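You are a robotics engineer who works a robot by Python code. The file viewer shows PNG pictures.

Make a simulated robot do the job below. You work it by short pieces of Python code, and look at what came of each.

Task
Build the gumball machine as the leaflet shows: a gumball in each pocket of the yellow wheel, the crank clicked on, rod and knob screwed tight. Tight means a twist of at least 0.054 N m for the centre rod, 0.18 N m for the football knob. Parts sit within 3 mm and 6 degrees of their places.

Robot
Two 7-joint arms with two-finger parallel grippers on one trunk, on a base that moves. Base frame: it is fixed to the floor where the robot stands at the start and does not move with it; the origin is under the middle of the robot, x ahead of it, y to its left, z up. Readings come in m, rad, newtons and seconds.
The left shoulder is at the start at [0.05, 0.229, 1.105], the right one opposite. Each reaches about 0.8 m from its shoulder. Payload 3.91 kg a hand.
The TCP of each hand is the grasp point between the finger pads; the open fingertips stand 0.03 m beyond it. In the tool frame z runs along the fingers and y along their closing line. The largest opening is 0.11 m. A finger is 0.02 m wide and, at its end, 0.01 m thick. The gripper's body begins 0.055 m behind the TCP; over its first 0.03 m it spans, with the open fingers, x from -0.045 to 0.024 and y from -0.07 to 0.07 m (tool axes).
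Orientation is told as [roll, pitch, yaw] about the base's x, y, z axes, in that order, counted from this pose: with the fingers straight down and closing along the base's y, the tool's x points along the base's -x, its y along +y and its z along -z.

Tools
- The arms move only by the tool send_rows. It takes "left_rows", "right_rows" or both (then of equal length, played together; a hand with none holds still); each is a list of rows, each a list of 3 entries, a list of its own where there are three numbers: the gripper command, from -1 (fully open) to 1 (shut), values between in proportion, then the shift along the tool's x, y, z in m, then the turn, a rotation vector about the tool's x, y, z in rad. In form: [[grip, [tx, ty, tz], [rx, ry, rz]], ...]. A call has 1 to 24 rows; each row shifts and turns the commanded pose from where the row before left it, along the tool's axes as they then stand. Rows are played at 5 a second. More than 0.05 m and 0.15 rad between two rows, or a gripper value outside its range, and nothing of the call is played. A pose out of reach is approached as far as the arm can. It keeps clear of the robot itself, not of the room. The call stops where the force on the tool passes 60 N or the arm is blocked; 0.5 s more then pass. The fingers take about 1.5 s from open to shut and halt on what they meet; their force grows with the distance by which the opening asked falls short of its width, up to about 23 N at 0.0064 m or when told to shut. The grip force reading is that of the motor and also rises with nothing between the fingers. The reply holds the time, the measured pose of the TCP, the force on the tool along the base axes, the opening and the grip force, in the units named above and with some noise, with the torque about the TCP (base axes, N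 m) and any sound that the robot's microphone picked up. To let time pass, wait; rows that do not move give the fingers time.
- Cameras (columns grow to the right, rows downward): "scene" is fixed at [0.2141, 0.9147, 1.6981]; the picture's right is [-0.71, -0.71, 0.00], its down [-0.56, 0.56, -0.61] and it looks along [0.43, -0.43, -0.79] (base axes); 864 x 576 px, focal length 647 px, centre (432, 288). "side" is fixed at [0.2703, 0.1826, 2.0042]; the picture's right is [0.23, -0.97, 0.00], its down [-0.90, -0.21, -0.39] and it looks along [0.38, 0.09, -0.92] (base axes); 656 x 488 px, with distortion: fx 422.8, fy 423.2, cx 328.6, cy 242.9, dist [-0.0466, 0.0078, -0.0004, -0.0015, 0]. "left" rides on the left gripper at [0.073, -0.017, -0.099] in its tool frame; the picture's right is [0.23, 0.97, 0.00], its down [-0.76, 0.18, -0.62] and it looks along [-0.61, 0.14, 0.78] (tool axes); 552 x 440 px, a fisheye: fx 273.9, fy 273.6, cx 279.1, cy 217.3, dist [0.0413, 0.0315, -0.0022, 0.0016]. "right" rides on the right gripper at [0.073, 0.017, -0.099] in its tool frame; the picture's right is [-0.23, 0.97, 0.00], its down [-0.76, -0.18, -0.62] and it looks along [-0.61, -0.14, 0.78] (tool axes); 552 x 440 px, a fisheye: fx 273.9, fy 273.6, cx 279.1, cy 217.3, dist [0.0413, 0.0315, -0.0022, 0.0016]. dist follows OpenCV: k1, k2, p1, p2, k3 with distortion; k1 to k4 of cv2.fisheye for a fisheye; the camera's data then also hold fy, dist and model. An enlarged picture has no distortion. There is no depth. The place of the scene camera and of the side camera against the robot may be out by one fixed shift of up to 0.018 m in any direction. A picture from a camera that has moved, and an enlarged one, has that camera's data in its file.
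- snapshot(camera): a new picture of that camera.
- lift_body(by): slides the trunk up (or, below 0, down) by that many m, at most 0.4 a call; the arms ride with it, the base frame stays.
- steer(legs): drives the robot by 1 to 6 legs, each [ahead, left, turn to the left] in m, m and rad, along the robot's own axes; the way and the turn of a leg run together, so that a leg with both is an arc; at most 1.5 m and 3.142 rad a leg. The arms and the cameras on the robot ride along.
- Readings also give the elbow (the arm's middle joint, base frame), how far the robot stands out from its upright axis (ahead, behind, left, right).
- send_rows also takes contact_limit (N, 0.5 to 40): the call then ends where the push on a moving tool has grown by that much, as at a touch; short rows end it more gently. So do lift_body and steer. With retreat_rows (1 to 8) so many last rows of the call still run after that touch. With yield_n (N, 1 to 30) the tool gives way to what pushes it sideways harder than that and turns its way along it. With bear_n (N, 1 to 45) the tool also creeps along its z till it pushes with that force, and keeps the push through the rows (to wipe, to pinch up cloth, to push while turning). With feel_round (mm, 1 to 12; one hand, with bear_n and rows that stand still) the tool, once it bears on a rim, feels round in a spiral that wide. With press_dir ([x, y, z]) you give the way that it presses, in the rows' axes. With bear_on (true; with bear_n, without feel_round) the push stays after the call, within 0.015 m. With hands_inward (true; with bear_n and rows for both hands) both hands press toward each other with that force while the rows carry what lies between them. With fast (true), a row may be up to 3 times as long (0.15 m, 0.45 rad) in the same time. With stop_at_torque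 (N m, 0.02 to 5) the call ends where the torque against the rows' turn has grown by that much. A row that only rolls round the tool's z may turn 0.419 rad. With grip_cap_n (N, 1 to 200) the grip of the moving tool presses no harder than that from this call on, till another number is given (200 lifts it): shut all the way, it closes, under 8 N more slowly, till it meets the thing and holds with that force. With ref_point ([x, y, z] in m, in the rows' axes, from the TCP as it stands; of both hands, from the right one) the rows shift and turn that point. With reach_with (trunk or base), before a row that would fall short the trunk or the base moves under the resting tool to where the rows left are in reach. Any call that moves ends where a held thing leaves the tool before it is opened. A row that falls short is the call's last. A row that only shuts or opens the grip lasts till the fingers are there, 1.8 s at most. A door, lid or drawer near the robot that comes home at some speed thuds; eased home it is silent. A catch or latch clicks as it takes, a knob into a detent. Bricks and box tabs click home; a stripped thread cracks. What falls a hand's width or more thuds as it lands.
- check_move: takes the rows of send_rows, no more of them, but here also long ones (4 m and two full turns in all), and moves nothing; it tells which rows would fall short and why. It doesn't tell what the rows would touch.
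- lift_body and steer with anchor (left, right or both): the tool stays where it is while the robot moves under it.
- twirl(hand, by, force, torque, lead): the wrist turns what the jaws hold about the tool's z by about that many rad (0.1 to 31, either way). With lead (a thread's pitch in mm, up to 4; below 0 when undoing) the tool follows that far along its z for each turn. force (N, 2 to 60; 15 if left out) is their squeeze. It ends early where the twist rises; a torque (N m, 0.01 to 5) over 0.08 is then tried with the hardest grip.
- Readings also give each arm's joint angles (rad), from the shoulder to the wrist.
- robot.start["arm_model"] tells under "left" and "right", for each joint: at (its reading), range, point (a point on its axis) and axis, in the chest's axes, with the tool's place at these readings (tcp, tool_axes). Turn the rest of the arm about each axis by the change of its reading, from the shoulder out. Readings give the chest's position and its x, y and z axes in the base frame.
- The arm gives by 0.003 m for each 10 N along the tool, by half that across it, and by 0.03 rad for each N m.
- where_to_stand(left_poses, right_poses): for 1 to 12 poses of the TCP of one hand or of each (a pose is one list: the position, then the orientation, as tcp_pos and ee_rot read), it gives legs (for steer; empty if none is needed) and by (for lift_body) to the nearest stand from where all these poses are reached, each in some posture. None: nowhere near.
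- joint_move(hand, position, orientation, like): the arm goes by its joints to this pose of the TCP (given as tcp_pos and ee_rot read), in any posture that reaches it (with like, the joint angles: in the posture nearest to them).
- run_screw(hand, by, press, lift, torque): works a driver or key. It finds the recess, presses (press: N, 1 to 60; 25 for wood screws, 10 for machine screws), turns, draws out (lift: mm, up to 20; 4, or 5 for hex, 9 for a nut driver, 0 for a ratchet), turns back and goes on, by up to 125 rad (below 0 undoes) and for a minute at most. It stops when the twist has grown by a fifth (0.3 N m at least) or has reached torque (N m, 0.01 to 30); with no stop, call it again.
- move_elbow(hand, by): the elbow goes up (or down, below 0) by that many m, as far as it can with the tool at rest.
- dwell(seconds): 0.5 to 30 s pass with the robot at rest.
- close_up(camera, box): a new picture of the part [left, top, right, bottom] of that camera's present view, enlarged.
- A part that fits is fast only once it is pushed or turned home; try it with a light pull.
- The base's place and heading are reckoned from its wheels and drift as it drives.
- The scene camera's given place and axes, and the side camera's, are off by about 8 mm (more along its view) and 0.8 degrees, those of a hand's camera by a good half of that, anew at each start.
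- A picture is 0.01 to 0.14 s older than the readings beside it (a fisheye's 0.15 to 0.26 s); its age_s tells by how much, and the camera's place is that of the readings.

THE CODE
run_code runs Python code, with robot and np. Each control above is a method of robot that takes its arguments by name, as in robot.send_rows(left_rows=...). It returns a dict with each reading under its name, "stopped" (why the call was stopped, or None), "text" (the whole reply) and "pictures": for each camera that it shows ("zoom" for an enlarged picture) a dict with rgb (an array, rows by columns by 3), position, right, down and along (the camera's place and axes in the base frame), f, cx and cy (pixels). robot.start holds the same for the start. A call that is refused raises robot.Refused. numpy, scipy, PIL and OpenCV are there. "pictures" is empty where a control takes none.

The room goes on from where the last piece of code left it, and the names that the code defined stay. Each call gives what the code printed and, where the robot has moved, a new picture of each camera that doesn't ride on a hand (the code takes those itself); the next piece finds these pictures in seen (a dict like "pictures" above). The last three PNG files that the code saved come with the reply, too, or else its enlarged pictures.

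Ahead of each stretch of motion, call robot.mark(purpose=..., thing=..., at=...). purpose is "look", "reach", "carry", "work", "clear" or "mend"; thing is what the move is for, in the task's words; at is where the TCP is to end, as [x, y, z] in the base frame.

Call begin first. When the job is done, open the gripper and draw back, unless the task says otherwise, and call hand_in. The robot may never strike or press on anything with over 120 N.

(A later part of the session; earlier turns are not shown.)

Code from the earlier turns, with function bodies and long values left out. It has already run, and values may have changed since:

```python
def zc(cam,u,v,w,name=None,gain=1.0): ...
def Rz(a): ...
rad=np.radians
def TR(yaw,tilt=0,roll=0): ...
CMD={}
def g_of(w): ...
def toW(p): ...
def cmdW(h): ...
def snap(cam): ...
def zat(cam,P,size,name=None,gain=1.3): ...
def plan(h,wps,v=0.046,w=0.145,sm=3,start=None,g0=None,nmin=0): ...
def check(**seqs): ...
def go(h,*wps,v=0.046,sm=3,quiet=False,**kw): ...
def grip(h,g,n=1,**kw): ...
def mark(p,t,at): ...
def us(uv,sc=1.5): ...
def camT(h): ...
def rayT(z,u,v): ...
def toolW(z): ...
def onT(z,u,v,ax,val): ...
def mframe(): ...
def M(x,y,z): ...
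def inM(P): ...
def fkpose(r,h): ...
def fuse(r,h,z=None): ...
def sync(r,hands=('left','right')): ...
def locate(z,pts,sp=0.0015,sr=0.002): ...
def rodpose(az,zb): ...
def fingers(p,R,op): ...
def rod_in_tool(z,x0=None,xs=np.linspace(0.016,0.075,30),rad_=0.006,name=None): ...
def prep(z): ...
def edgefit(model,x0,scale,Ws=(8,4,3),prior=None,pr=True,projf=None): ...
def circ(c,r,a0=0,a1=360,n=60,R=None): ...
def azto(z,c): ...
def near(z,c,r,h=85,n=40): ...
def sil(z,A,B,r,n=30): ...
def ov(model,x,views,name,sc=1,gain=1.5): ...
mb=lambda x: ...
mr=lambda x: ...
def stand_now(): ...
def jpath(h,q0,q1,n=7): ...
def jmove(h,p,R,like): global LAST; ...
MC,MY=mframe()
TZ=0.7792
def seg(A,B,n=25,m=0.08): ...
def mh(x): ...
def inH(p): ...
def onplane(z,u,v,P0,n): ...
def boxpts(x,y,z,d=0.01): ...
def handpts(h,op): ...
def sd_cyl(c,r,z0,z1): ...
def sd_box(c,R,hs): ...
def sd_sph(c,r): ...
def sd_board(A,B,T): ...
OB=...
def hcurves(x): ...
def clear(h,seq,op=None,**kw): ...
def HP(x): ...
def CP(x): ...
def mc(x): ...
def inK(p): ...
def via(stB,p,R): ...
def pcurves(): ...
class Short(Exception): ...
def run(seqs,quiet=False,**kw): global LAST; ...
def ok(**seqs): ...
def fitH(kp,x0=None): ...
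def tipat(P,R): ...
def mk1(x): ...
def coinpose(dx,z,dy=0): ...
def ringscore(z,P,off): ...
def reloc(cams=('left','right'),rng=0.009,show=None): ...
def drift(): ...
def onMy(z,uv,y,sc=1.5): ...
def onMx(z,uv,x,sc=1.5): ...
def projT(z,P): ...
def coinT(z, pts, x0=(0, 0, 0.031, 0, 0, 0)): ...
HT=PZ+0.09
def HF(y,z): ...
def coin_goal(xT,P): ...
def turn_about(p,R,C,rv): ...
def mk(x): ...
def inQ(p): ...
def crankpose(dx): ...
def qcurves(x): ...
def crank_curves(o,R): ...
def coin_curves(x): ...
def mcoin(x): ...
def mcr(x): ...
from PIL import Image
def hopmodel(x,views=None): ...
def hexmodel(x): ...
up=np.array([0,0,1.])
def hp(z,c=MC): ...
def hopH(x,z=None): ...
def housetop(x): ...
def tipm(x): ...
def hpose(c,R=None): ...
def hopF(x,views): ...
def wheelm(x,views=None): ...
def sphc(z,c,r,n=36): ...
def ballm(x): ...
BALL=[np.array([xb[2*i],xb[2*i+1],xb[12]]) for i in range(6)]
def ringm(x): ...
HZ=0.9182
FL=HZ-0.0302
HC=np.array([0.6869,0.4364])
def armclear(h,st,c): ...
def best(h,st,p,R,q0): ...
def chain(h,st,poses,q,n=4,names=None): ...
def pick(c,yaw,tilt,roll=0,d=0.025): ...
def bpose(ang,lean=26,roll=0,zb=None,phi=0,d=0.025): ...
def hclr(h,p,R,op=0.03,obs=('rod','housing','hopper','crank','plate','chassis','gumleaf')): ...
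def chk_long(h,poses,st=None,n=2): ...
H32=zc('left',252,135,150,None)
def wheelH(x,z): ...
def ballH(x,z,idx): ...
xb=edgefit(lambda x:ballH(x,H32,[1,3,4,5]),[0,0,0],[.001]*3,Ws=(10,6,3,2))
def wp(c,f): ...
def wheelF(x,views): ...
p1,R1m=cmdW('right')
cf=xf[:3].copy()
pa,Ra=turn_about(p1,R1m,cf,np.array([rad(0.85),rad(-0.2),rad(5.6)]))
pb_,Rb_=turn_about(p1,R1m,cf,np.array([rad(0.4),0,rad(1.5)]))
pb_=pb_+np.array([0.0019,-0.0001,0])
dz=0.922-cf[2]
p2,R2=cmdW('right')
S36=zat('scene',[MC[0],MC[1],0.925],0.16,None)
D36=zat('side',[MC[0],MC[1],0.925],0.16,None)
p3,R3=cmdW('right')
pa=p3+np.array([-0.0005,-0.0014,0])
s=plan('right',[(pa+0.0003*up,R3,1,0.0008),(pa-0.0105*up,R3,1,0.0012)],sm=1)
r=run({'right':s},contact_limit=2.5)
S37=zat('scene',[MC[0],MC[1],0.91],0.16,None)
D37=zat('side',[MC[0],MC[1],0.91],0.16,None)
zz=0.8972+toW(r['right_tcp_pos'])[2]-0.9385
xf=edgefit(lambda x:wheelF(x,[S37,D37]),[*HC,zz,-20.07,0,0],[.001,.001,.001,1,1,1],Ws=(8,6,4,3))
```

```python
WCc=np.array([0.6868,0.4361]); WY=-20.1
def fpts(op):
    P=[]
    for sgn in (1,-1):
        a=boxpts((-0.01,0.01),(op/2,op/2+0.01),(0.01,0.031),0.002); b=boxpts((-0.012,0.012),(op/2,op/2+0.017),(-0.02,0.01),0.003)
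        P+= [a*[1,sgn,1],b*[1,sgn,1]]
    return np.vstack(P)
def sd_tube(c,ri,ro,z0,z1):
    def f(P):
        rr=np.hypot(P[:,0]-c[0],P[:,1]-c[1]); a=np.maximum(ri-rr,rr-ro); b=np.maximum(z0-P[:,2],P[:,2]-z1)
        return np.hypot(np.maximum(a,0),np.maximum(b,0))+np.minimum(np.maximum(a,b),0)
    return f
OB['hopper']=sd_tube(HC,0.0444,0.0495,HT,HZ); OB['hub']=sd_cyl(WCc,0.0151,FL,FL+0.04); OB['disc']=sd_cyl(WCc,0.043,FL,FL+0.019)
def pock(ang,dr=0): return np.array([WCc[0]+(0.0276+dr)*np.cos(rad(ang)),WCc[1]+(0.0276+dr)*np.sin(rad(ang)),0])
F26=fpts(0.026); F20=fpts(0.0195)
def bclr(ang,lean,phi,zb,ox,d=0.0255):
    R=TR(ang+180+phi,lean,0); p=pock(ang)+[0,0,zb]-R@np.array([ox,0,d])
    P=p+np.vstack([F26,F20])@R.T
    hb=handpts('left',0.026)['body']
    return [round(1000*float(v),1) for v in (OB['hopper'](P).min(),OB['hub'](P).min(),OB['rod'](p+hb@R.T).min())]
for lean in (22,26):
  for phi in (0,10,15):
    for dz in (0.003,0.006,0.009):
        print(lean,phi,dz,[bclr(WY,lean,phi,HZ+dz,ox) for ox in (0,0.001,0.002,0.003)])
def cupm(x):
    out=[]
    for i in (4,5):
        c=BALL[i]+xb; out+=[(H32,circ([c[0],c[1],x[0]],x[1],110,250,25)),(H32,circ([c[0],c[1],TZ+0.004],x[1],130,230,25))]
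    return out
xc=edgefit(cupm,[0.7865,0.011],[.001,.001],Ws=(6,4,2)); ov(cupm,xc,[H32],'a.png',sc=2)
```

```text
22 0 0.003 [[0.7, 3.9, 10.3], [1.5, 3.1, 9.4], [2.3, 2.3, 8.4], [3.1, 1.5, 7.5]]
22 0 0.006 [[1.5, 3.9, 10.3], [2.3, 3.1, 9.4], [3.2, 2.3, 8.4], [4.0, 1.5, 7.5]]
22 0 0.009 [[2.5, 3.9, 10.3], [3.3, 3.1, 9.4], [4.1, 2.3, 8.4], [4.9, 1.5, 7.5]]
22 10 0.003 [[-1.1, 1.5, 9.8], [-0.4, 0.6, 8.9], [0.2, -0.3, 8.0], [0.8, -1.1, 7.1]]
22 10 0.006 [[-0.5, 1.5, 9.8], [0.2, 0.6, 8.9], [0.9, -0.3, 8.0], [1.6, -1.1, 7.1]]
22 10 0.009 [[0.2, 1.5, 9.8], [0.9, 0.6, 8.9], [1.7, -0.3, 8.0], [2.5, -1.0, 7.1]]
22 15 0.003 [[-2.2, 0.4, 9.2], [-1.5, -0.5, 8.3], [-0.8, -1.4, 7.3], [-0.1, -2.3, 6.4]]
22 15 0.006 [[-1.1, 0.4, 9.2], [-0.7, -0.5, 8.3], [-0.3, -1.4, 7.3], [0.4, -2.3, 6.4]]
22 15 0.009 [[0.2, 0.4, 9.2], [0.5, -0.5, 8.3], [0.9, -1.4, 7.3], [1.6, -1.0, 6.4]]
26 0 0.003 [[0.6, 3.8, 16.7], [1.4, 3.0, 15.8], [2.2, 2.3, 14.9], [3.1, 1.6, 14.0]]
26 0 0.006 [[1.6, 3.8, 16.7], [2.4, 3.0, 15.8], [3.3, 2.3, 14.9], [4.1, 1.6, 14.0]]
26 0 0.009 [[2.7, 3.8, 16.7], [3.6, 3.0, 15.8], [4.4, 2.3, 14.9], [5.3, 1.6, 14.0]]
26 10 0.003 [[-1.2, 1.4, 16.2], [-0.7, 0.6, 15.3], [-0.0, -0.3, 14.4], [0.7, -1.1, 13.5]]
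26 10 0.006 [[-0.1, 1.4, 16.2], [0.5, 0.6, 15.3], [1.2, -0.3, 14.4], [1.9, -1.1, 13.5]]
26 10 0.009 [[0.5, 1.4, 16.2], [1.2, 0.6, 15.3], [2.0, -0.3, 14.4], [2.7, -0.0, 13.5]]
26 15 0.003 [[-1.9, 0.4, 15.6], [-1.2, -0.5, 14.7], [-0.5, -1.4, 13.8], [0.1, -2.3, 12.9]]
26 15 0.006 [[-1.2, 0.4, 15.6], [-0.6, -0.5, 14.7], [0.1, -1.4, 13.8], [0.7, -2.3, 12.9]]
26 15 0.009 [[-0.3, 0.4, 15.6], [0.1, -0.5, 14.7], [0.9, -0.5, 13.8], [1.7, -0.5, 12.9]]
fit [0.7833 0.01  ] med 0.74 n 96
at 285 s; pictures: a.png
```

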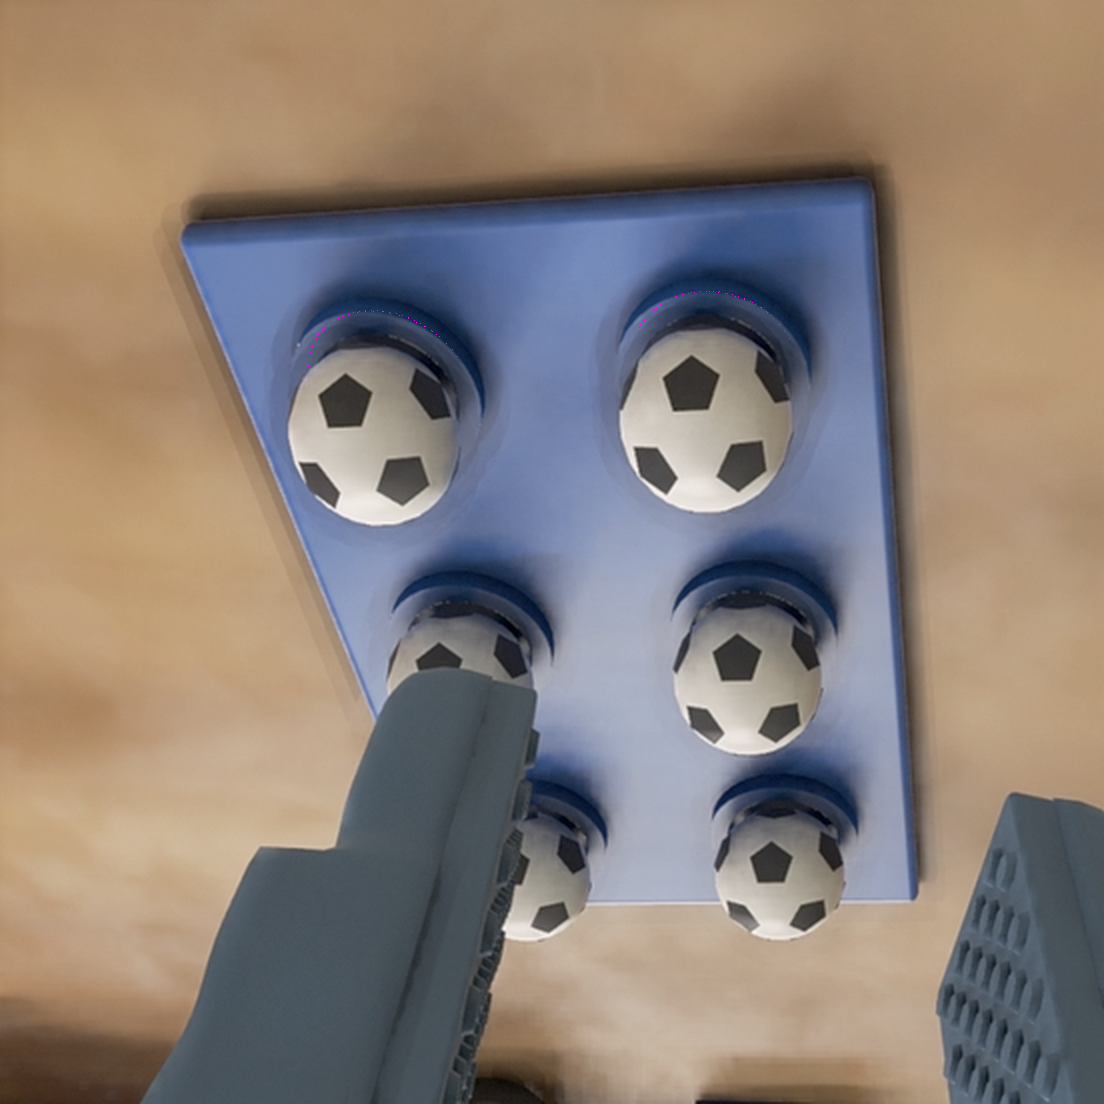

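```python
OX,DD=0.0015,0.0255
def bpick(i,yaw,tilt=12,off=np.array([0.0005,-0.0002,0])):
    R=TR(yaw,tilt,0); return BALL[i]+off-R@np.array([OX,0,DD]),R
pR,RR=cmdW('right')
g3=g_of(0.039)
parkR=pick([0.74,0.10,1.0],42,45,180,0.0)
sR=plan('right',[(pR-0.035*RR[:,2]+0.004*up,RR,g3,0.014),(pR-0.075*RR[:,2]+0.01*up,RR,g3,0.03),(*parkR,g_of(0.06),0.035)],g0=g3,w=0.1)
pk,Rk=bpick(4,-20)
gO=g_of(0.031)
sL=plan('left',[(pk-0.035*Rk[:,2],Rk,gO,0.015),(pk-0.016*Rk[:,2],Rk,gO,0.007)])
clear('right',sR,skip=('disc',)); clear('left',sL)
ok(left=sL,right=sR)
mark('clear','yellow wheel',parkR[0])
grip('right',g3)
mark('reach','gumball',pk)
r=run({'left':sL,'right':sR})
sync(r)
H38=zc('left',272,165,150,None)
xb=edgefit(lambda x:ballH(x,H38,[4]),[0.0008,-0.0003,0],[.001]*3,Ws=(12,6,3,2))
ov(lambda x:ballH(x,H38,[4]),xb,[H38],'a.png')
S38=zat('scene',M(0,0,0.90),0.16,'b.png'); D38=zat('side',M(0,0,0.90),0.16,None)
xf=edgefit(lambda x:wheelF(x,[S38,D38]),[*HC,0.8883,-20.07,0,0],[.001,.001,.001,1,1,1],Ws=(6,4,3))
HR=snap('right'); Image.fromarray(HR['rgb']).save('c.png')
```

```text
right 14 rows; near: {('finger', 'rod'): (0.012, 1), ('finger', 'hopper'): (0.002, 0), ('finger', 'housing'): (0.022, 0), ('finger', 'hub'): (0.003, 1)} | ik err 0.0 q [ 1.15  0.78 -1.27  2.09 -2.25  1.03  0.6 ]
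left 11 rows; near: {('finger', 'table'): (0.023, 10)} | ik err 0.0 q [ 0.99  1.41 -1.47  1.74  1.39 -0.91  0.02]
14 rows: every row is in reach
t 285.1 stopped: None
  right W [0.6846 0.4231 0.9281] F [0.0, -0.5, 1.1] T [-0.01, 0.0, 0.0] open 0.0387 gf 0.1  dcmd mm [ 0.4 -0.6 -0.7] rot [ 0.    -0.001 -0.002]
     q [0.972, -0.105, -1.29, 1.278, -1.965, 0.784, -0.347] elb [0.5631, -0.0154, 1.0203]
  TEXT: right joints allow a turn about the tool's z of: [3.142, -2.793]
t 288.4 stopped: None
  left W [0.6645 0.6096 0.8351] F [-0.4, 0.4, 0.7] T [-0.01, 0.0, 0.03] open 0.0321 gf 0.1  dcmd mm [1.7 0.3 1.1] rot [ 0.002 -0.001  0.   ]
     q [1.103, 1.417, -1.595, 1.745, 1.395, -0.894, 0.024] elb [0.3683, 0.6961, 1.1571]
  right W [0.7431 0.0982 1.0001] F [0.6, -0.1, 0.8] T [-0.01, -0.01, -0.02] open 0.0601 gf 0.0  dcmd mm [ 3.1 -1.8  0.1] rot [ 0.     0.002 -0.002]
     q [0.93, 0.71, -1.007, 2.077, -2.276, 1.169, 0.456] elb [0.5089, -0.2558, 1.0511]
  TEXT: left joints allow a turn about the tool's z of: [2.967, -2.967] | right joints allow a turn about the tool's z of: [3.316, -4.712]
fit [-0.0011 -0.0001 -0.0006] med 0.18 n 36
fit [  0.6867   0.4356   0.8881 -20.1511   0.0276   0.0602] med 0.48 n 553
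at 288 s; pictures: scene, side, a.png, b.png, c.png
```

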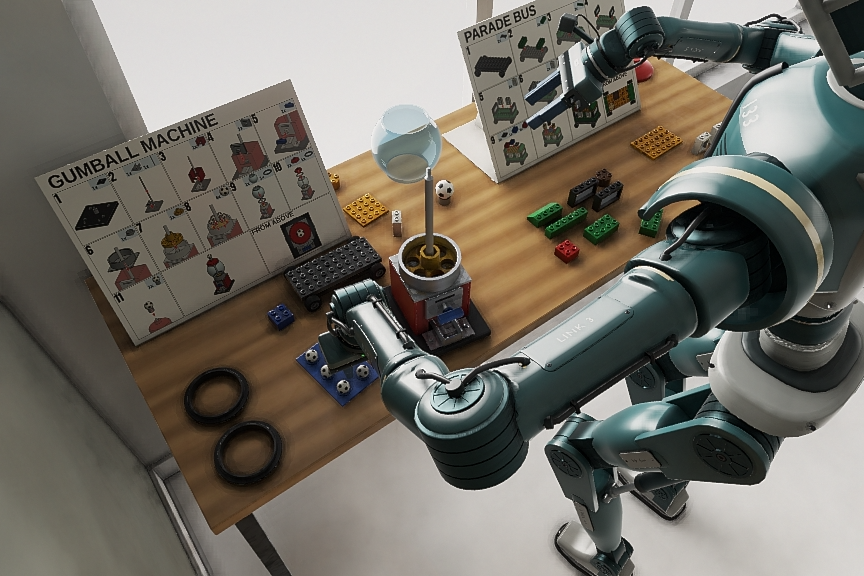

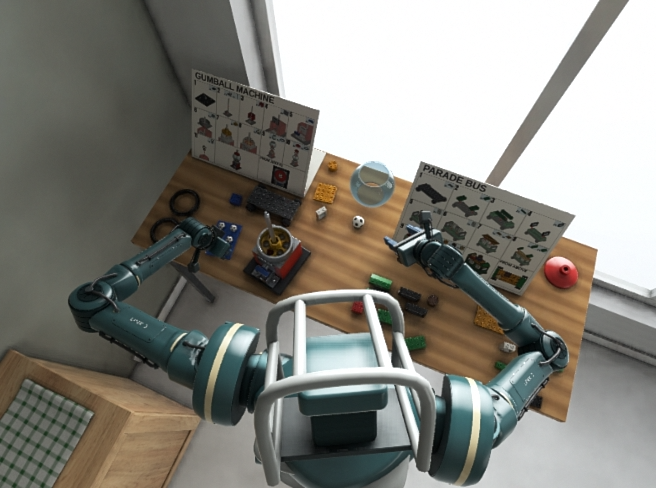

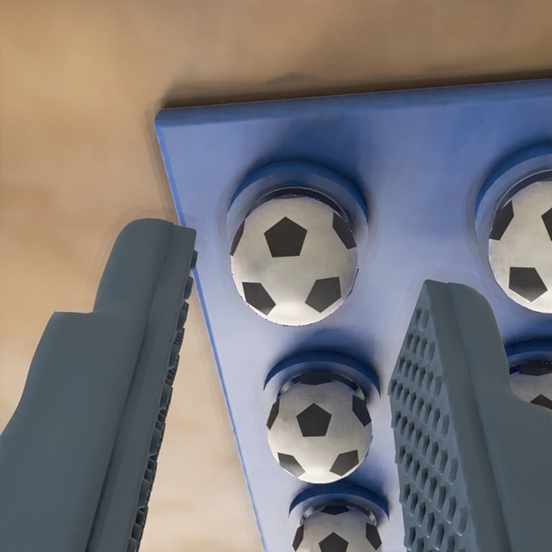

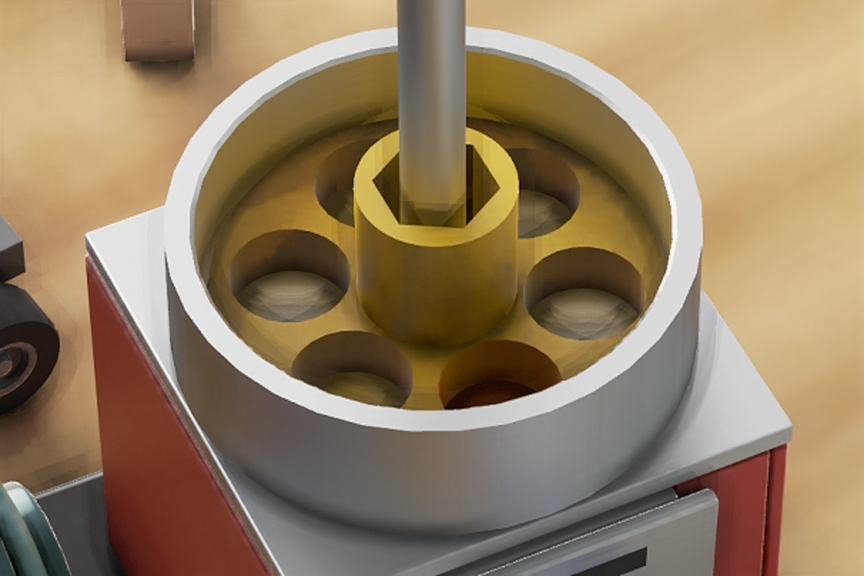

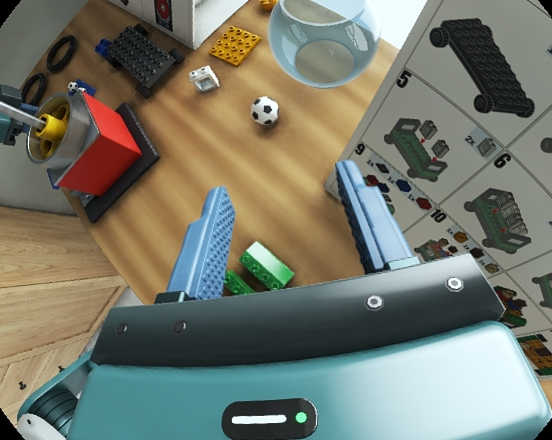

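```python
WCc=np.array([0.6867,0.4357]); OB['hub']=sd_cyl(WCc,0.0151,FL,FL+0.04)
gB=g_of(0.0168); gRel=g_of(0.0255)
ZB=HZ+0.0045
def bplace(ang,dz=0,out=0,lean=25,phi=0,bT=None):
    R=TR(ang+180+phi,lean,0); bT=np.array([OX,0,DD]) if bT is None else bT
    return pock(ang,out)+[0,0,ZB+dz]-R@bT,R
def ballT(z=None):
    z=z or zc('left',272,160,230,None)
    p,R=cmdW('left'); c=p+R@np.array([OX,0,DD])
    def m(x):
        C=sphc(z,c+x,0.01,48); Y=(C-c)@R[:,1]
        k=np.abs(Y)<0.0065
        return [(z,C[i:i+3]) for i in range(len(C)-2) if k[i:i+3].all()] + [(z,C[i:i+3]) for i in range(len(C)-2) if (Y[i:i+3]>0.0065).all()]
    return z,c,m
pk,Rk=bpick(4,-20,off=np.array([-0.0008,-0.0001,-0.0004]))
mark('reach','gumball',pk)
r=go('left',(pk,Rk,gO,0.006),quiet=True)
r=grip('left',gB)
A=WY+180
pl,Rl=bplace(A)
s=plan('left',[(pk+0.03*up,Rk,gB,0.018),(np.array([0.635,0.565,0.945]),TR(-20,20,0),gB,0.04),(*bplace(A,0.028,0.016),gB,0.035),(*bplace(A,0.012,0.003),gB,0.012)]); s=s+[s[-1]]
clear('left',s,skip=('table','disc')); ok(left=s)
mark('carry','gumball',pl)
r=run({'left':s})
sync(r)
H39=zc('left',272,165,260,'a.png',gain=1.5)
S39=zat('scene',M(0,0,0.92),0.16,'b.png'); D39=zat('side',M(0,0,0.92),0.16,'c.png')
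```

```text
t 290.6 stopped: None
  left W [0.6639 0.6068 0.8188] F [0.0, 0.7, -0.5] T [0.0, 0.0, -0.01] open 0.0189 gf 7.8  dcmd mm [-0.7 -1.5  0.8] rot [-0.004  0.003  0.001]
     q [1.077, 1.389, -1.606, 1.714, 1.391, -0.86, 0.024] elb [0.3782, 0.6943, 1.1511]
  TEXT: left joints allow a turn about the tool's z of: [2.967, -2.967]
left 13 rows; near: {('finger', 'hopper'): (0.009, 11), ('finger', 'rod'): (0.013, 11), ('finger', 'hub'): (0.009, 11), ('body', 'rod'): (0.016, 11)} | ik err 0.0 q [ 1.14  1.41 -1.34  2.32  1.13 -1.11  0.63]
13 rows: every row is in reach
t 293.4 stopped: None
  left W [0.6501 0.4486 0.9568] F [0.4, -0.7, -0.6] T [-0.01, -0.01, -0.01] open 0.0188 gf 7.8  dcmd mm [ 1.  -0.8 -1.6] rot [-0.004  0.001  0.001]
     q [1.279, 1.41, -1.491, 2.313, 1.143, -1.086, 0.639] elb [0.3759, 0.695, 1.1722]
  TEXT: left joints allow a turn about the tool's z of: [3.665, -2.269]
at 293 s; pictures: scene, side, a.png, b.png, c.png
```

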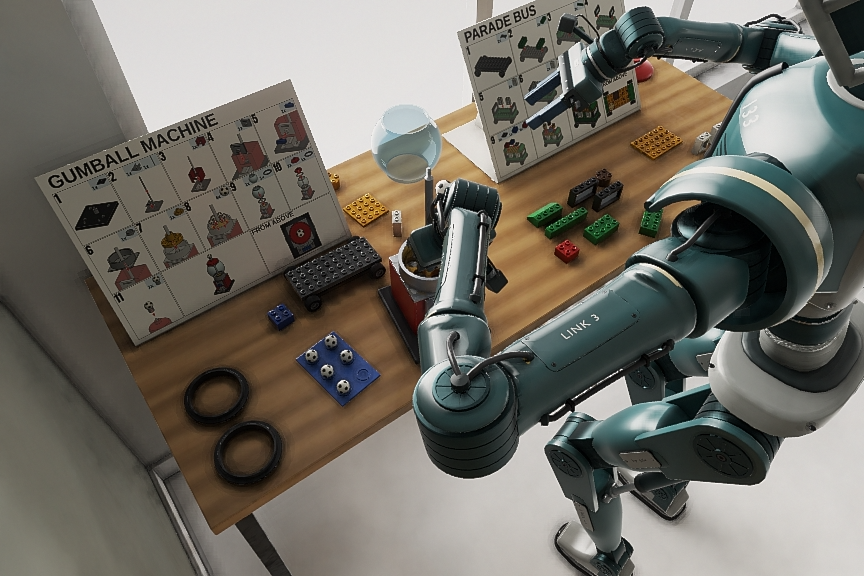

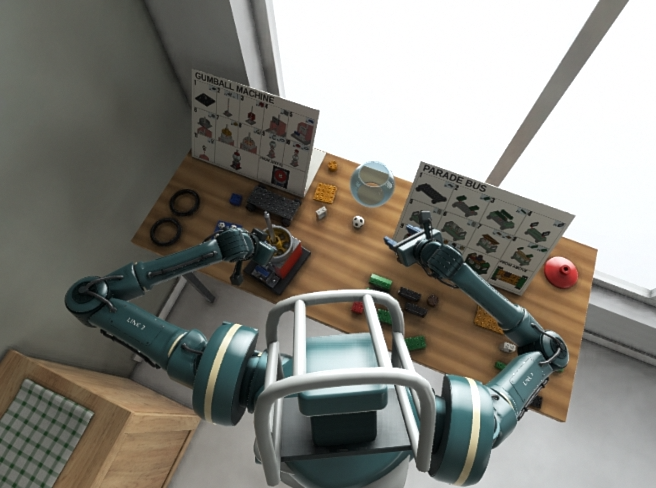

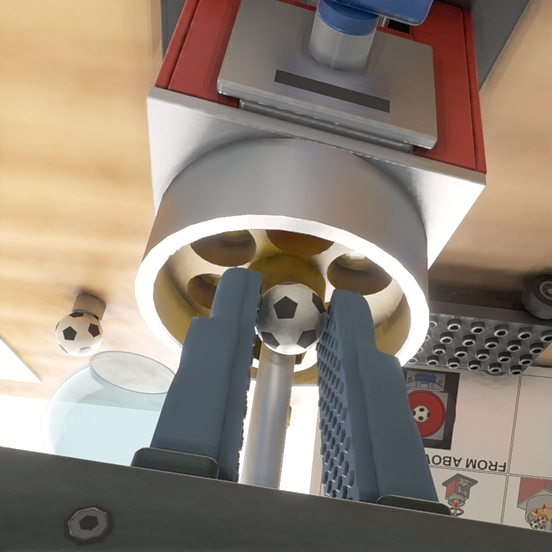

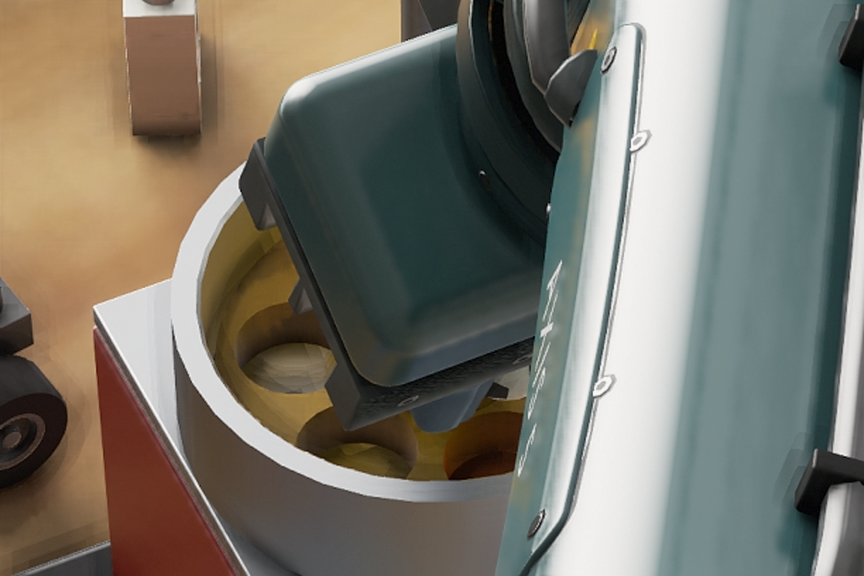

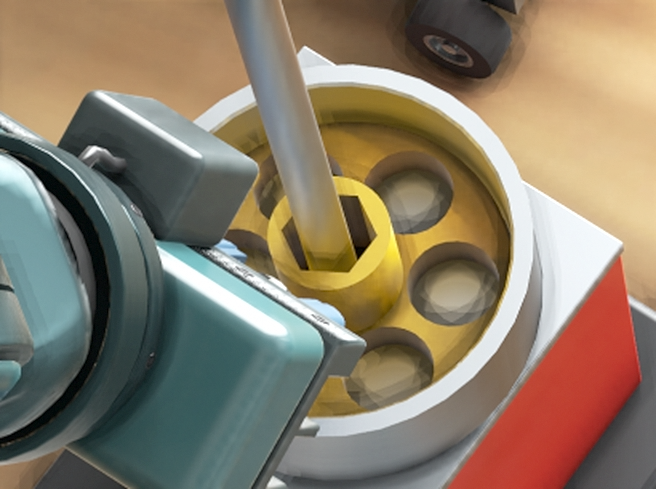

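```python
def aim(ang,name='a.png',bT0=None):
    z=zc('left',272,165,260,None); zb=zc('left',277,183,70,None)
    p,R=cmdW('left'); c=p+R@(np.array([OX,0,DD]) if bT0 is None else bT0)
    def bm(x):
        C=sphc(zb,c+x,0.01,72); Y=(C-c-x)@R[:,1]; out=[]
        k=np.abs(Y)<0.0085
        for i in range(0,len(C)-3,3):
            if k[i:i+4].all(): out.append((zb,C[i:i+4]))
        return out
    x=edgefit(bm,[0,0,0],[.001]*3,Ws=(24,12,6,3),pr=False)
    def rm(y):
        a=ang; C=np.array([HC[0],HC[1],HZ])+y
        return [(z,circ(C,0.0495,a-110,a+110,70)),(z,circ(C,0.0444,a-110,a+110,70))]
    y=edgefit(rm,[0,0,0],[.001]*3,Ws=(9,5,3,2),pr=False)
    ov(lambda _:bm(x)+rm(y),0,[z,zb],name,gain=1.5)
    bT=R.T@(c+x-p)
    print('ball in tool mm',(bT*1000).round(1),'machine offset mm',(y*1000).round(1))
    return bT,y
bT,y=aim(A)
tg=bplace(A,bT=bT); print((tg[0]+y-cmdW('left')[0]).round(4))
P=tg[0]+np.vstack([F26,F20])@tg[1].T; print(OB['hopper'](P).min(),OB['hub'](P).min())
```

```text
ball in tool mm [ 0.4  0.3 25.4] machine offset mm [-0.4 -0.3 -1.2]
[ 0.0012 -0.0008 -0.0124]
0.0010078738434035081 0.0032909251670548093
at 293 s; pictures: a.png
```

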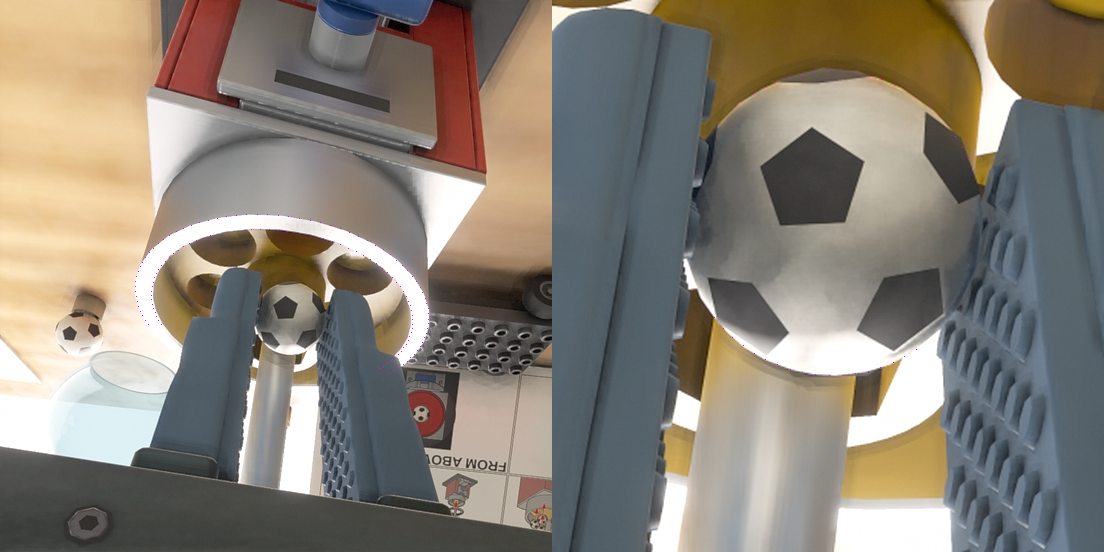

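```python
def setball(ang,bT,y,phi=0):
    out=float(np.clip(0.6*(bT[0]-OX),-0.001,0.001))
    tg=bplace(ang,0.0003,out,bT=bT,phi=phi)
    mark('carry','gumball',tg[0]+y)
    s=plan('left',[(tg[0]+y,tg[1],gB,0.005)]); s=s+[s[-1]]
    r=run({'left':s},quiet=True); print(' at',(toW(r['left_tcp_pos'])-tg[0]-y).round(4),r['left_wrist_force'],r['left_elbow'])
    mark('clear','gumball',tg[0]+y)
    r=grip('left',gRel,quiet=True); print(' heard',r.get('heard'),r['left_opening'],r['left_wrist_force'])
    return r
r=setball(A,bT,y)
import time
time.sleep(0.3)
H40=zc('left',272,165,200,'a.png',gain=1.5)
HRz=zat('right',M(0,0,0.91),0.14,'b.png')
```

```text
at [-0.0001 -0.      0.0019] [0.1, -0.8, -0.5] [0.3775, 0.6937, 1.1678]
 heard None 0.0258 [1.1, -0.1, -0.6]
at 296 s; pictures: scene, side, a.png, b.png
```

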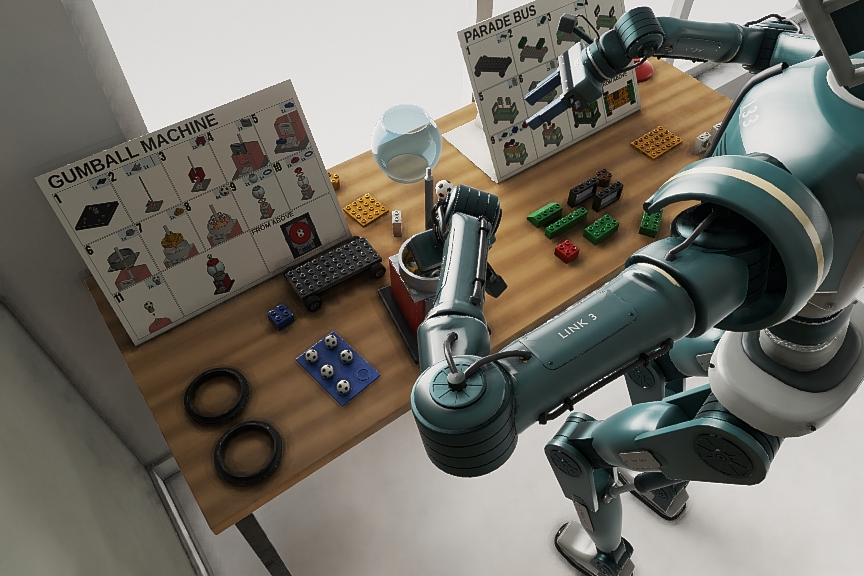

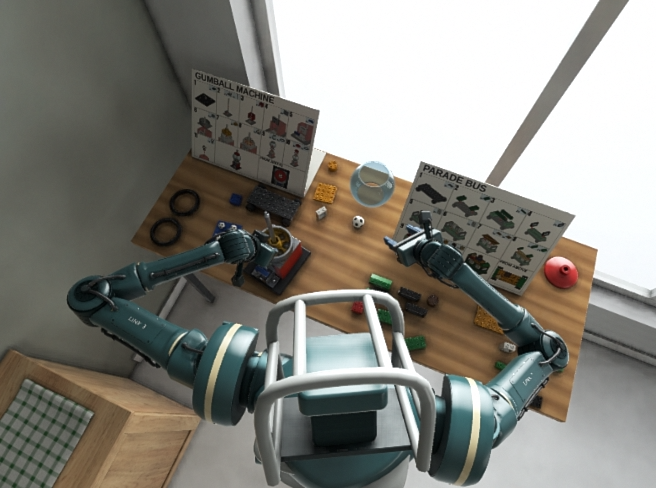

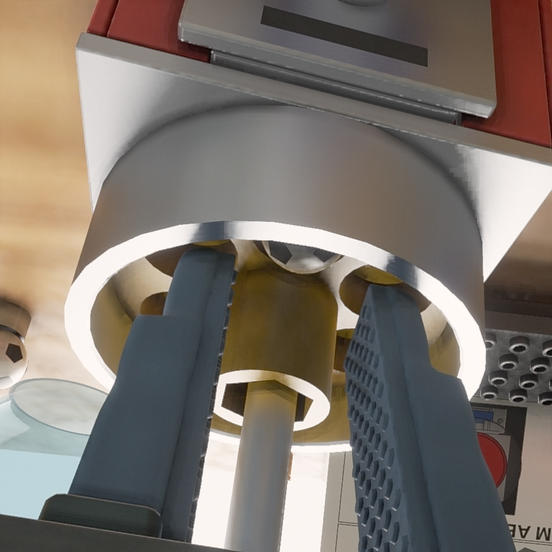

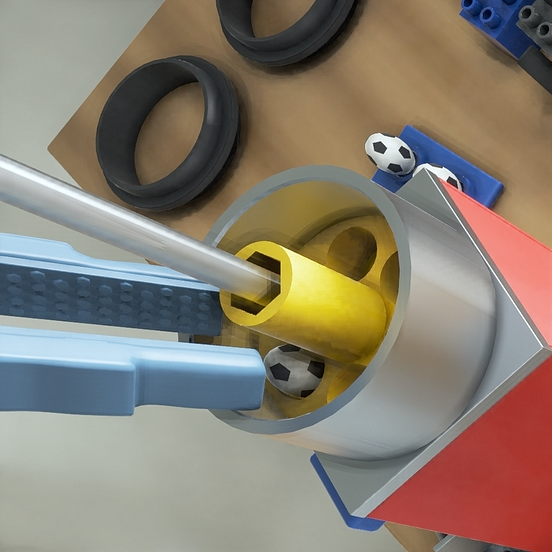

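```python
OB['tray']=sd_box(np.array([0.7093,0.6264,TZ+0.002]),Rz(rad(-1)),np.array([0.06,0.04,0.002]))
LEFTB=[0,1,2,3,5]
def fetch(A_from,vias,i,yaw,tilt=12):
    pk,Rk=bpick(i,yaw,tilt)
    W=[(*bplace(A_from,0.016,0.004),gRel,0.012),(*bplace(A_from,0.034,0.018),gRel,0.025)]
    W+=[(*bplace(a,0.036,o,lean=l),gO,0.04) for a,o,l in vias]
    W+=[(pk-0.03*Rk[:,2]+0.06*up,Rk,gO,0.04),(pk-0.032*Rk[:,2],Rk,gO,0.028),(pk-0.016*Rk[:,2],Rk,gO,0.01)]
    s=plan('left',W,w=0.14); s=s+[s[-1]]
    clear('left',s,skip=('table','disc')); ok(left=s)
    mark('reach','gumball',pk)
    r=run({'left':s},quiet=True); sync(r)
    z=zc('left',272,165,150,None)
    xb=edgefit(lambda x:ballH(x,z,[i]),[0,0,0],[.001]*3,Ws=(14,7,3,2))
    assert np.abs(xb).max()<0.004
    pk,Rk=bpick(i,yaw,tilt,off=xb+Rk[:,0]*-0.0003)
    r=go('left',(pk,Rk,gO,0.006),quiet=True)
    r=grip('left',gB,quiet=True); print(' grip',r['left_opening'],r['left_grip_force'],r['left_wrist_force'])
    assert r['left_opening']>0.018
    return pk,Rk
def carry(pk,Rk,vias,A,phi=0,dry=False):
    W=[(pk+0.03*up,Rk,gB,0.018),(pk+0.11*up+np.array([0,-0.005,0]),Rk,gB,0.04)]
    W+=[(*bplace(a,0.036,o,lean=l),gB,0.04) for a,o,l in vias]
    W+=[(*bplace(A,0.028,0.014,phi=phi),gB,0.03),(*bplace(A,0.012,0.002,phi=phi),gB,0.012)]
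    s=plan('left',W,w=0.13); s=s+[s[-1]]
    clear('left',s,skip=('table','disc')); ok(left=s)
    if dry: return s
    mark('carry','gumball',bplace(A)[0])
    r=run({'left':s}); sync(r)
    return aim(A)
pk,Rk=fetch(WY+180,[(WY+150,0.055,22)],2,-65)
A=WY+120
bT,y=carry(pk,Rk,[],A)
S40=zat('scene',M(0,0,0.92),0.2,'b.png')
```

```text
left 17 rows; near: {('finger', 'rod'): (0.014, 0), ('finger', 'hopper'): (0.002, 0), ('finger', 'hub'): (0.005, 0), ('body', 'rod'): (0.014, 0), ('finger', 'tray'): (0.019, 15)} | ik err 0.0 q [ 1.03  1.24 -1.41  1.43  1.64 -1.08 -1.02]
17 rows: every row is in reach
fit [-0.0011 -0.0015 -0.0003] med 0.05 n 36
 grip 0.0191 5.2 [-0.5, 0.2, 1.6]
left 13 rows; near: {('finger', 'tray'): (0.008, 0), ('finger', 'hopper'): (0.01, 11), ('finger', 'rod'): (0.012, 11), ('finger', 'hub'): (0.009, 12), ('body', 'rod'): (0.014, 11)} | ik err 0.0 q [ 1.18  1.32 -1.31  1.88  1.79 -1.21 -0.92]
13 rows: every row is in reach
t 304.2 stopped: None
  left W [0.6807 0.472  0.9576] F [-0.7, 0.8, -0.3] T [0.01, -0.04, 0.01] open 0.019 gf 6.8  dcmd mm [ 0.7 -2.1 -0.8] rot [0.001 0.005 0.005]
     q [1.3, 1.319, -1.445, 1.881, 1.81, -1.182, -0.915] elb [0.4061, 0.6853, 1.1631]
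  TEXT: left joints allow a turn about the tool's z of: [2.094, -3.84]
Traceback (most recent call last):
  File "code151", line 33, in <module>
    bT,y=carry(pk,Rk,[],A)
         ~~~~~^^^^^^^^^^^^
  File "code151", line 30, in carry
    return aim(A)
  File "code149", line 11, in aim
    x=edgefit(bm,[0,0,0],[.001]*3,Ws=(24,12,6,3),pr=False)
  File "code53", line 21, in edgefit
    s=least_squares(res,x,x_scale=scale,loss='cauchy',f_scale=1.0);x=s.x
ValueError: could not broadcast input array from shape (44,) into shape (48,)
at 304 s; pictures: scene, side, 625_zoom.png, 632_zoom.png, 633_zoom.png
```

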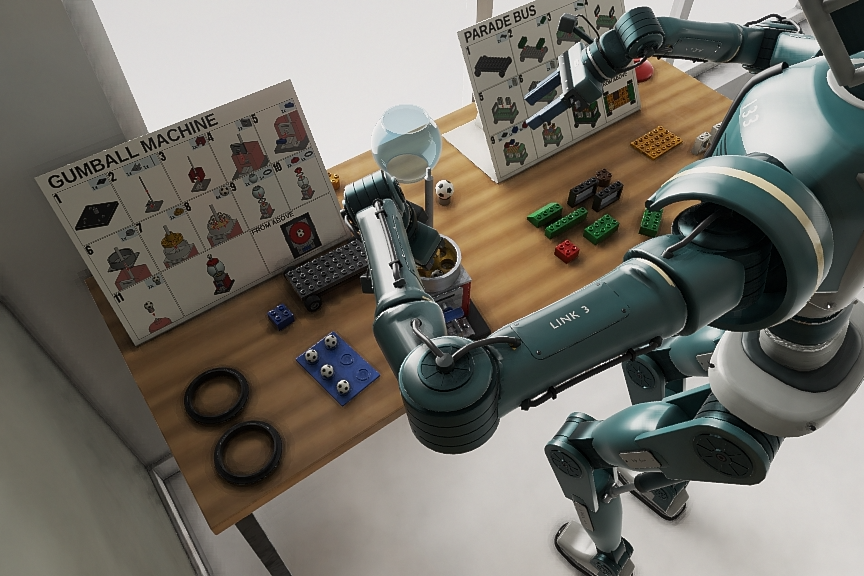

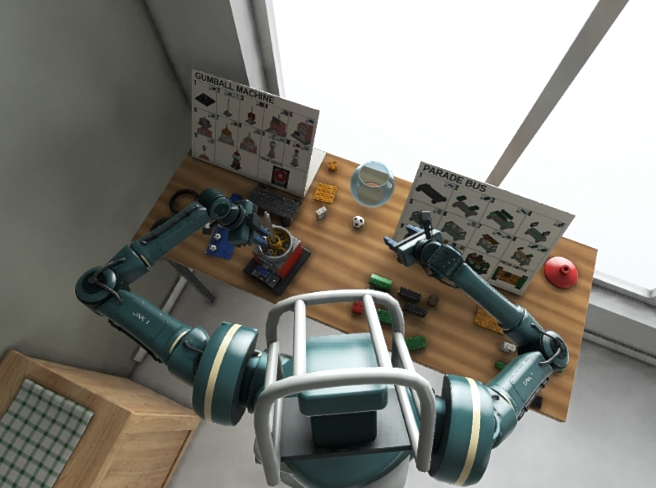

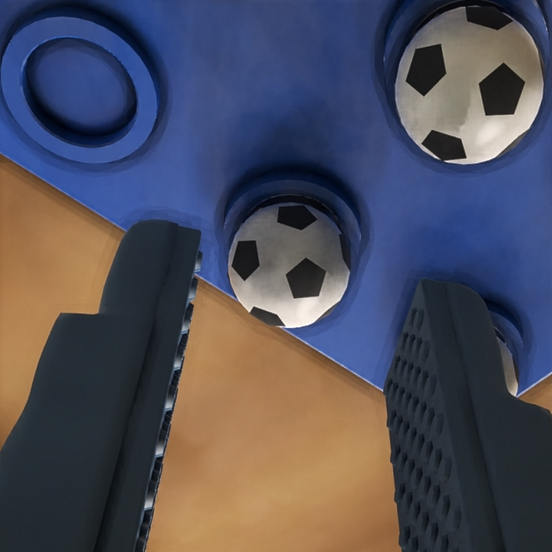

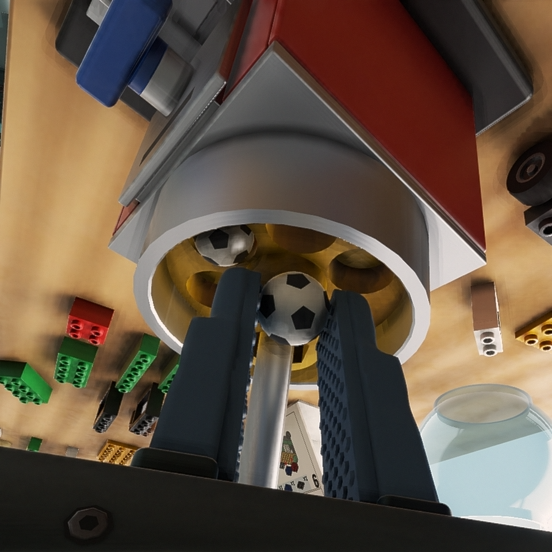

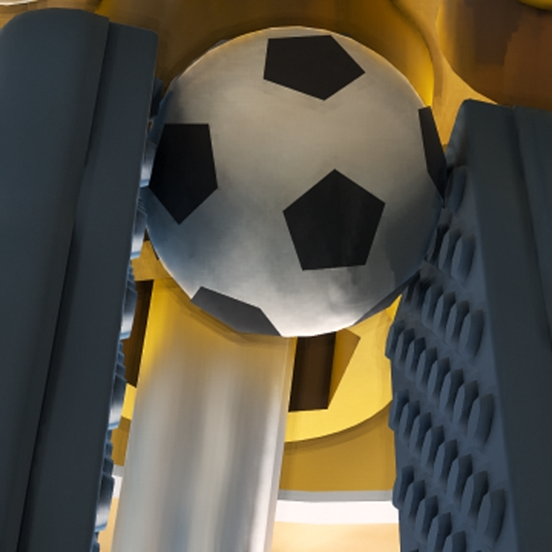

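```python
def aim(ang,name='a.png',bT0=None):
    z=zc('left',272,165,260,None); zb=zc('left',277,183,70,None)
    p,R=cmdW('left'); c=p+R@(np.array([OX,0,DD]) if bT0 is None else bT0)
    C0=sphc(zb,c,0.01,72); k=np.abs((C0-c)@R[:,1])<0.0088
    I=[i for i in range(0,len(C0)-3,3) if k[i:i+4].all()]
    def bm(x):
        C=sphc(zb,c+x,0.01,72); return [(zb,C[i:i+4]) for i in I]
    x=edgefit(bm,[0,0,0],[.001]*3,Ws=(30,14,6,3),pr=False)
    def rm(y):
        a=ang; C=np.array([HC[0],HC[1],HZ])+y
        return [(z,circ(C,0.0495,a-110,a+110,70)),(z,circ(C,0.0444,a-110,a+110,70))]
    y=edgefit(rm,[0,0,0],[.001]*3,Ws=(9,5,3,2),pr=False)
    ov(lambda _:bm(x)+rm(y),0,[z,zb],name,gain=1.5)
    bT=R.T@(c+x-p)
    tg=bplace(ang,0.0003,float(np.clip(0.6*(bT[0]-OX),-0.001,0.001)),bT=bT); P=tg[0]+np.vstack([F26,F20])@tg[1].T
    print('ball in tool mm',(bT*1000).round(1),'machine offset mm',(y*1000).round(1),'to go',((tg[0]+y-p)*1000).round(1),'clr',round(OB['hopper'](P).min()*1000,1),round(OB['hub'](P).min()*1000,1))
    return bT,y
A=WY+120
bT,y=aim(A)
```

```text
ball in tool mm [ 4.3 -0.4 24.4] machine offset mm [-0.8 -0.1 -0.7] to go [  0.4  -2.3 -11.1] clr 4.7 0.8
at 304 s; pictures: a.png
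```

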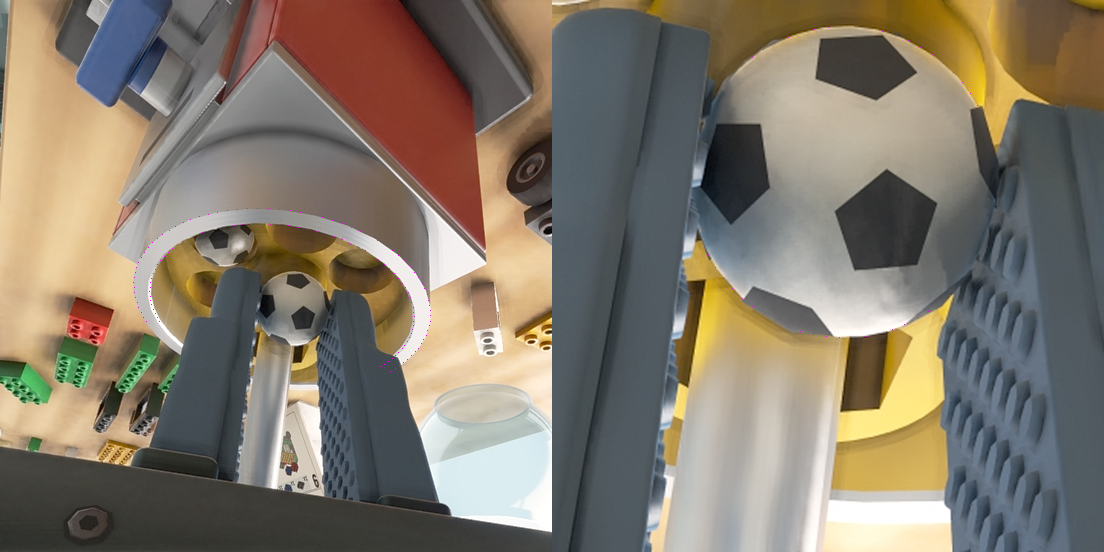

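```python
def setball(ang,bT,y,phi=0):
    out=float(np.clip(0.6*(bT[0]-OX),-0.0012,0.0018))
    tg=bplace(ang,-0.0005,out,bT=bT,phi=phi)
    mark('carry','gumball',tg[0]+y)
    s=plan('left',[(tg[0]+y,tg[1],gB,0.005)]); s=s+[s[-1]]
    r=run({'left':s},quiet=True); print(' at',(toW(r['left_tcp_pos'])-tg[0]-y).round(4),r['left_wrist_force'],r['left_elbow'])
    mark('clear','gumball',tg[0]+y)
    r=grip('left',gRel,quiet=True); print(' heard',r.get('heard'),r['left_opening'],r['left_wrist_force'])
    return r
def fetch(A_from,vias,i,yaw,tilt=12):
    pk,Rk=bpick(i,yaw,tilt,off=np.array([-0.0008,-0.0008,0]))
    W=[(*bplace(A_from,0.016,0.004),gRel,0.012),(*bplace(A_from,0.034,0.018),gRel,0.025)]
    W+=[(*bplace(a,0.036,o,lean=l),gO,0.04) for a,o,l in vias]
    W+=[(pk-0.03*Rk[:,2]+0.06*up,Rk,gO,0.04),(pk-0.032*Rk[:,2],Rk,gO,0.028),(pk-0.016*Rk[:,2],Rk,gO,0.01)]
    s=plan('left',W,w=0.14); s=s+[s[-1]]
    clear('left',s,skip=('table','disc')); ok(left=s)
    mark('reach','gumball',pk)
    r=run({'left':s},quiet=True); sync(r)
    z=zc('left',272,165,150,None)
    xb=edgefit(lambda x:ballH(x,z,[i]),[0,0,0],[.001]*3,Ws=(14,7,3,2))
    assert np.abs(xb).max()<0.004
    pk,Rk=bpick(i,yaw,tilt,off=xb)
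    r=go('left',(pk,Rk,gO,0.006),quiet=True)
    r=grip('left',gB,quiet=True); print(' grip',r['left_opening'],r['left_grip_force'],r['left_wrist_force'])
    assert r['left_opening']>0.018
    return pk,Rk
r=setball(A,bT,y)
pk,Rk=fetch(A,[],0,-110)
S41=zat('scene',M(0,0,0.91),0.16,'b.png'); D41=zat('side',M(0,0,0.91),0.16,'c.png')
A=WY+60
bT,y=carry(pk,Rk,[],A)
```

```text
at [ 0.0016 -0.0004  0.0008] [-0.4, 0.5, -0.4] [0.4049, 0.6852, 1.1612]
 heard None 0.0257 [-0.3, 0.7, 0.1]
left 14 rows; near: {('finger', 'rod'): (0.012, 0), ('finger', 'hopper'): (0.004, 0), ('finger', 'hub'): (0.004, 0), ('body', 'rod'): (0.012, 0), ('finger', 'tray'): (0.019, 12)} | ik err 0.0 q [ 1.13  1.   -1.42  1.07  1.68 -1.33 -1.91]
14 rows: every row is in reach
fit [-0.0016 -0.0007 -0.0011] med 0.02 n 36
 grip 0.0207 14.2 [-0.1, 0.1, -1.0]
left 14 rows; near: {('finger', 'tray'): (0.007, 0), ('finger', 'hopper'): (0.01, 12), ('finger', 'rod'): (0.012, 12), ('finger', 'hub'): (0.009, 13), ('body', 'rod'): (0.015, 13)} | ik err 0.0 q [ 1.45  0.95 -1.58  1.44  1.92 -1.62 -1.96]
14 rows: every row is in reach
t 314.5 stopped: None
  left W [0.7159 0.4605 0.9577] F [-0.1, 0.5, 0.0] T [-0.02, 0.03, 0.03] open 0.0189 gf 7.9  dcmd mm [-0.8 -0.2 -0.7] rot [-0.004  0.002 -0.003]
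     q [1.374, 0.948, -1.459, 1.442, 1.874, -1.672, -1.951] elb [0.5049, 0.6322, 1.1515]
  TEXT: left joints allow a turn about the tool's z of: [1.047, -5.061]
ball in tool mm [ 1.7 -1.5 25.2] machine offset mm [-1.3  0.9 -0.9] to go [ -0.5  -3.1 -11.9] clr 2.2 1.7
at 314 s; pictures: scene, side, b.png, c.png, a.png
```

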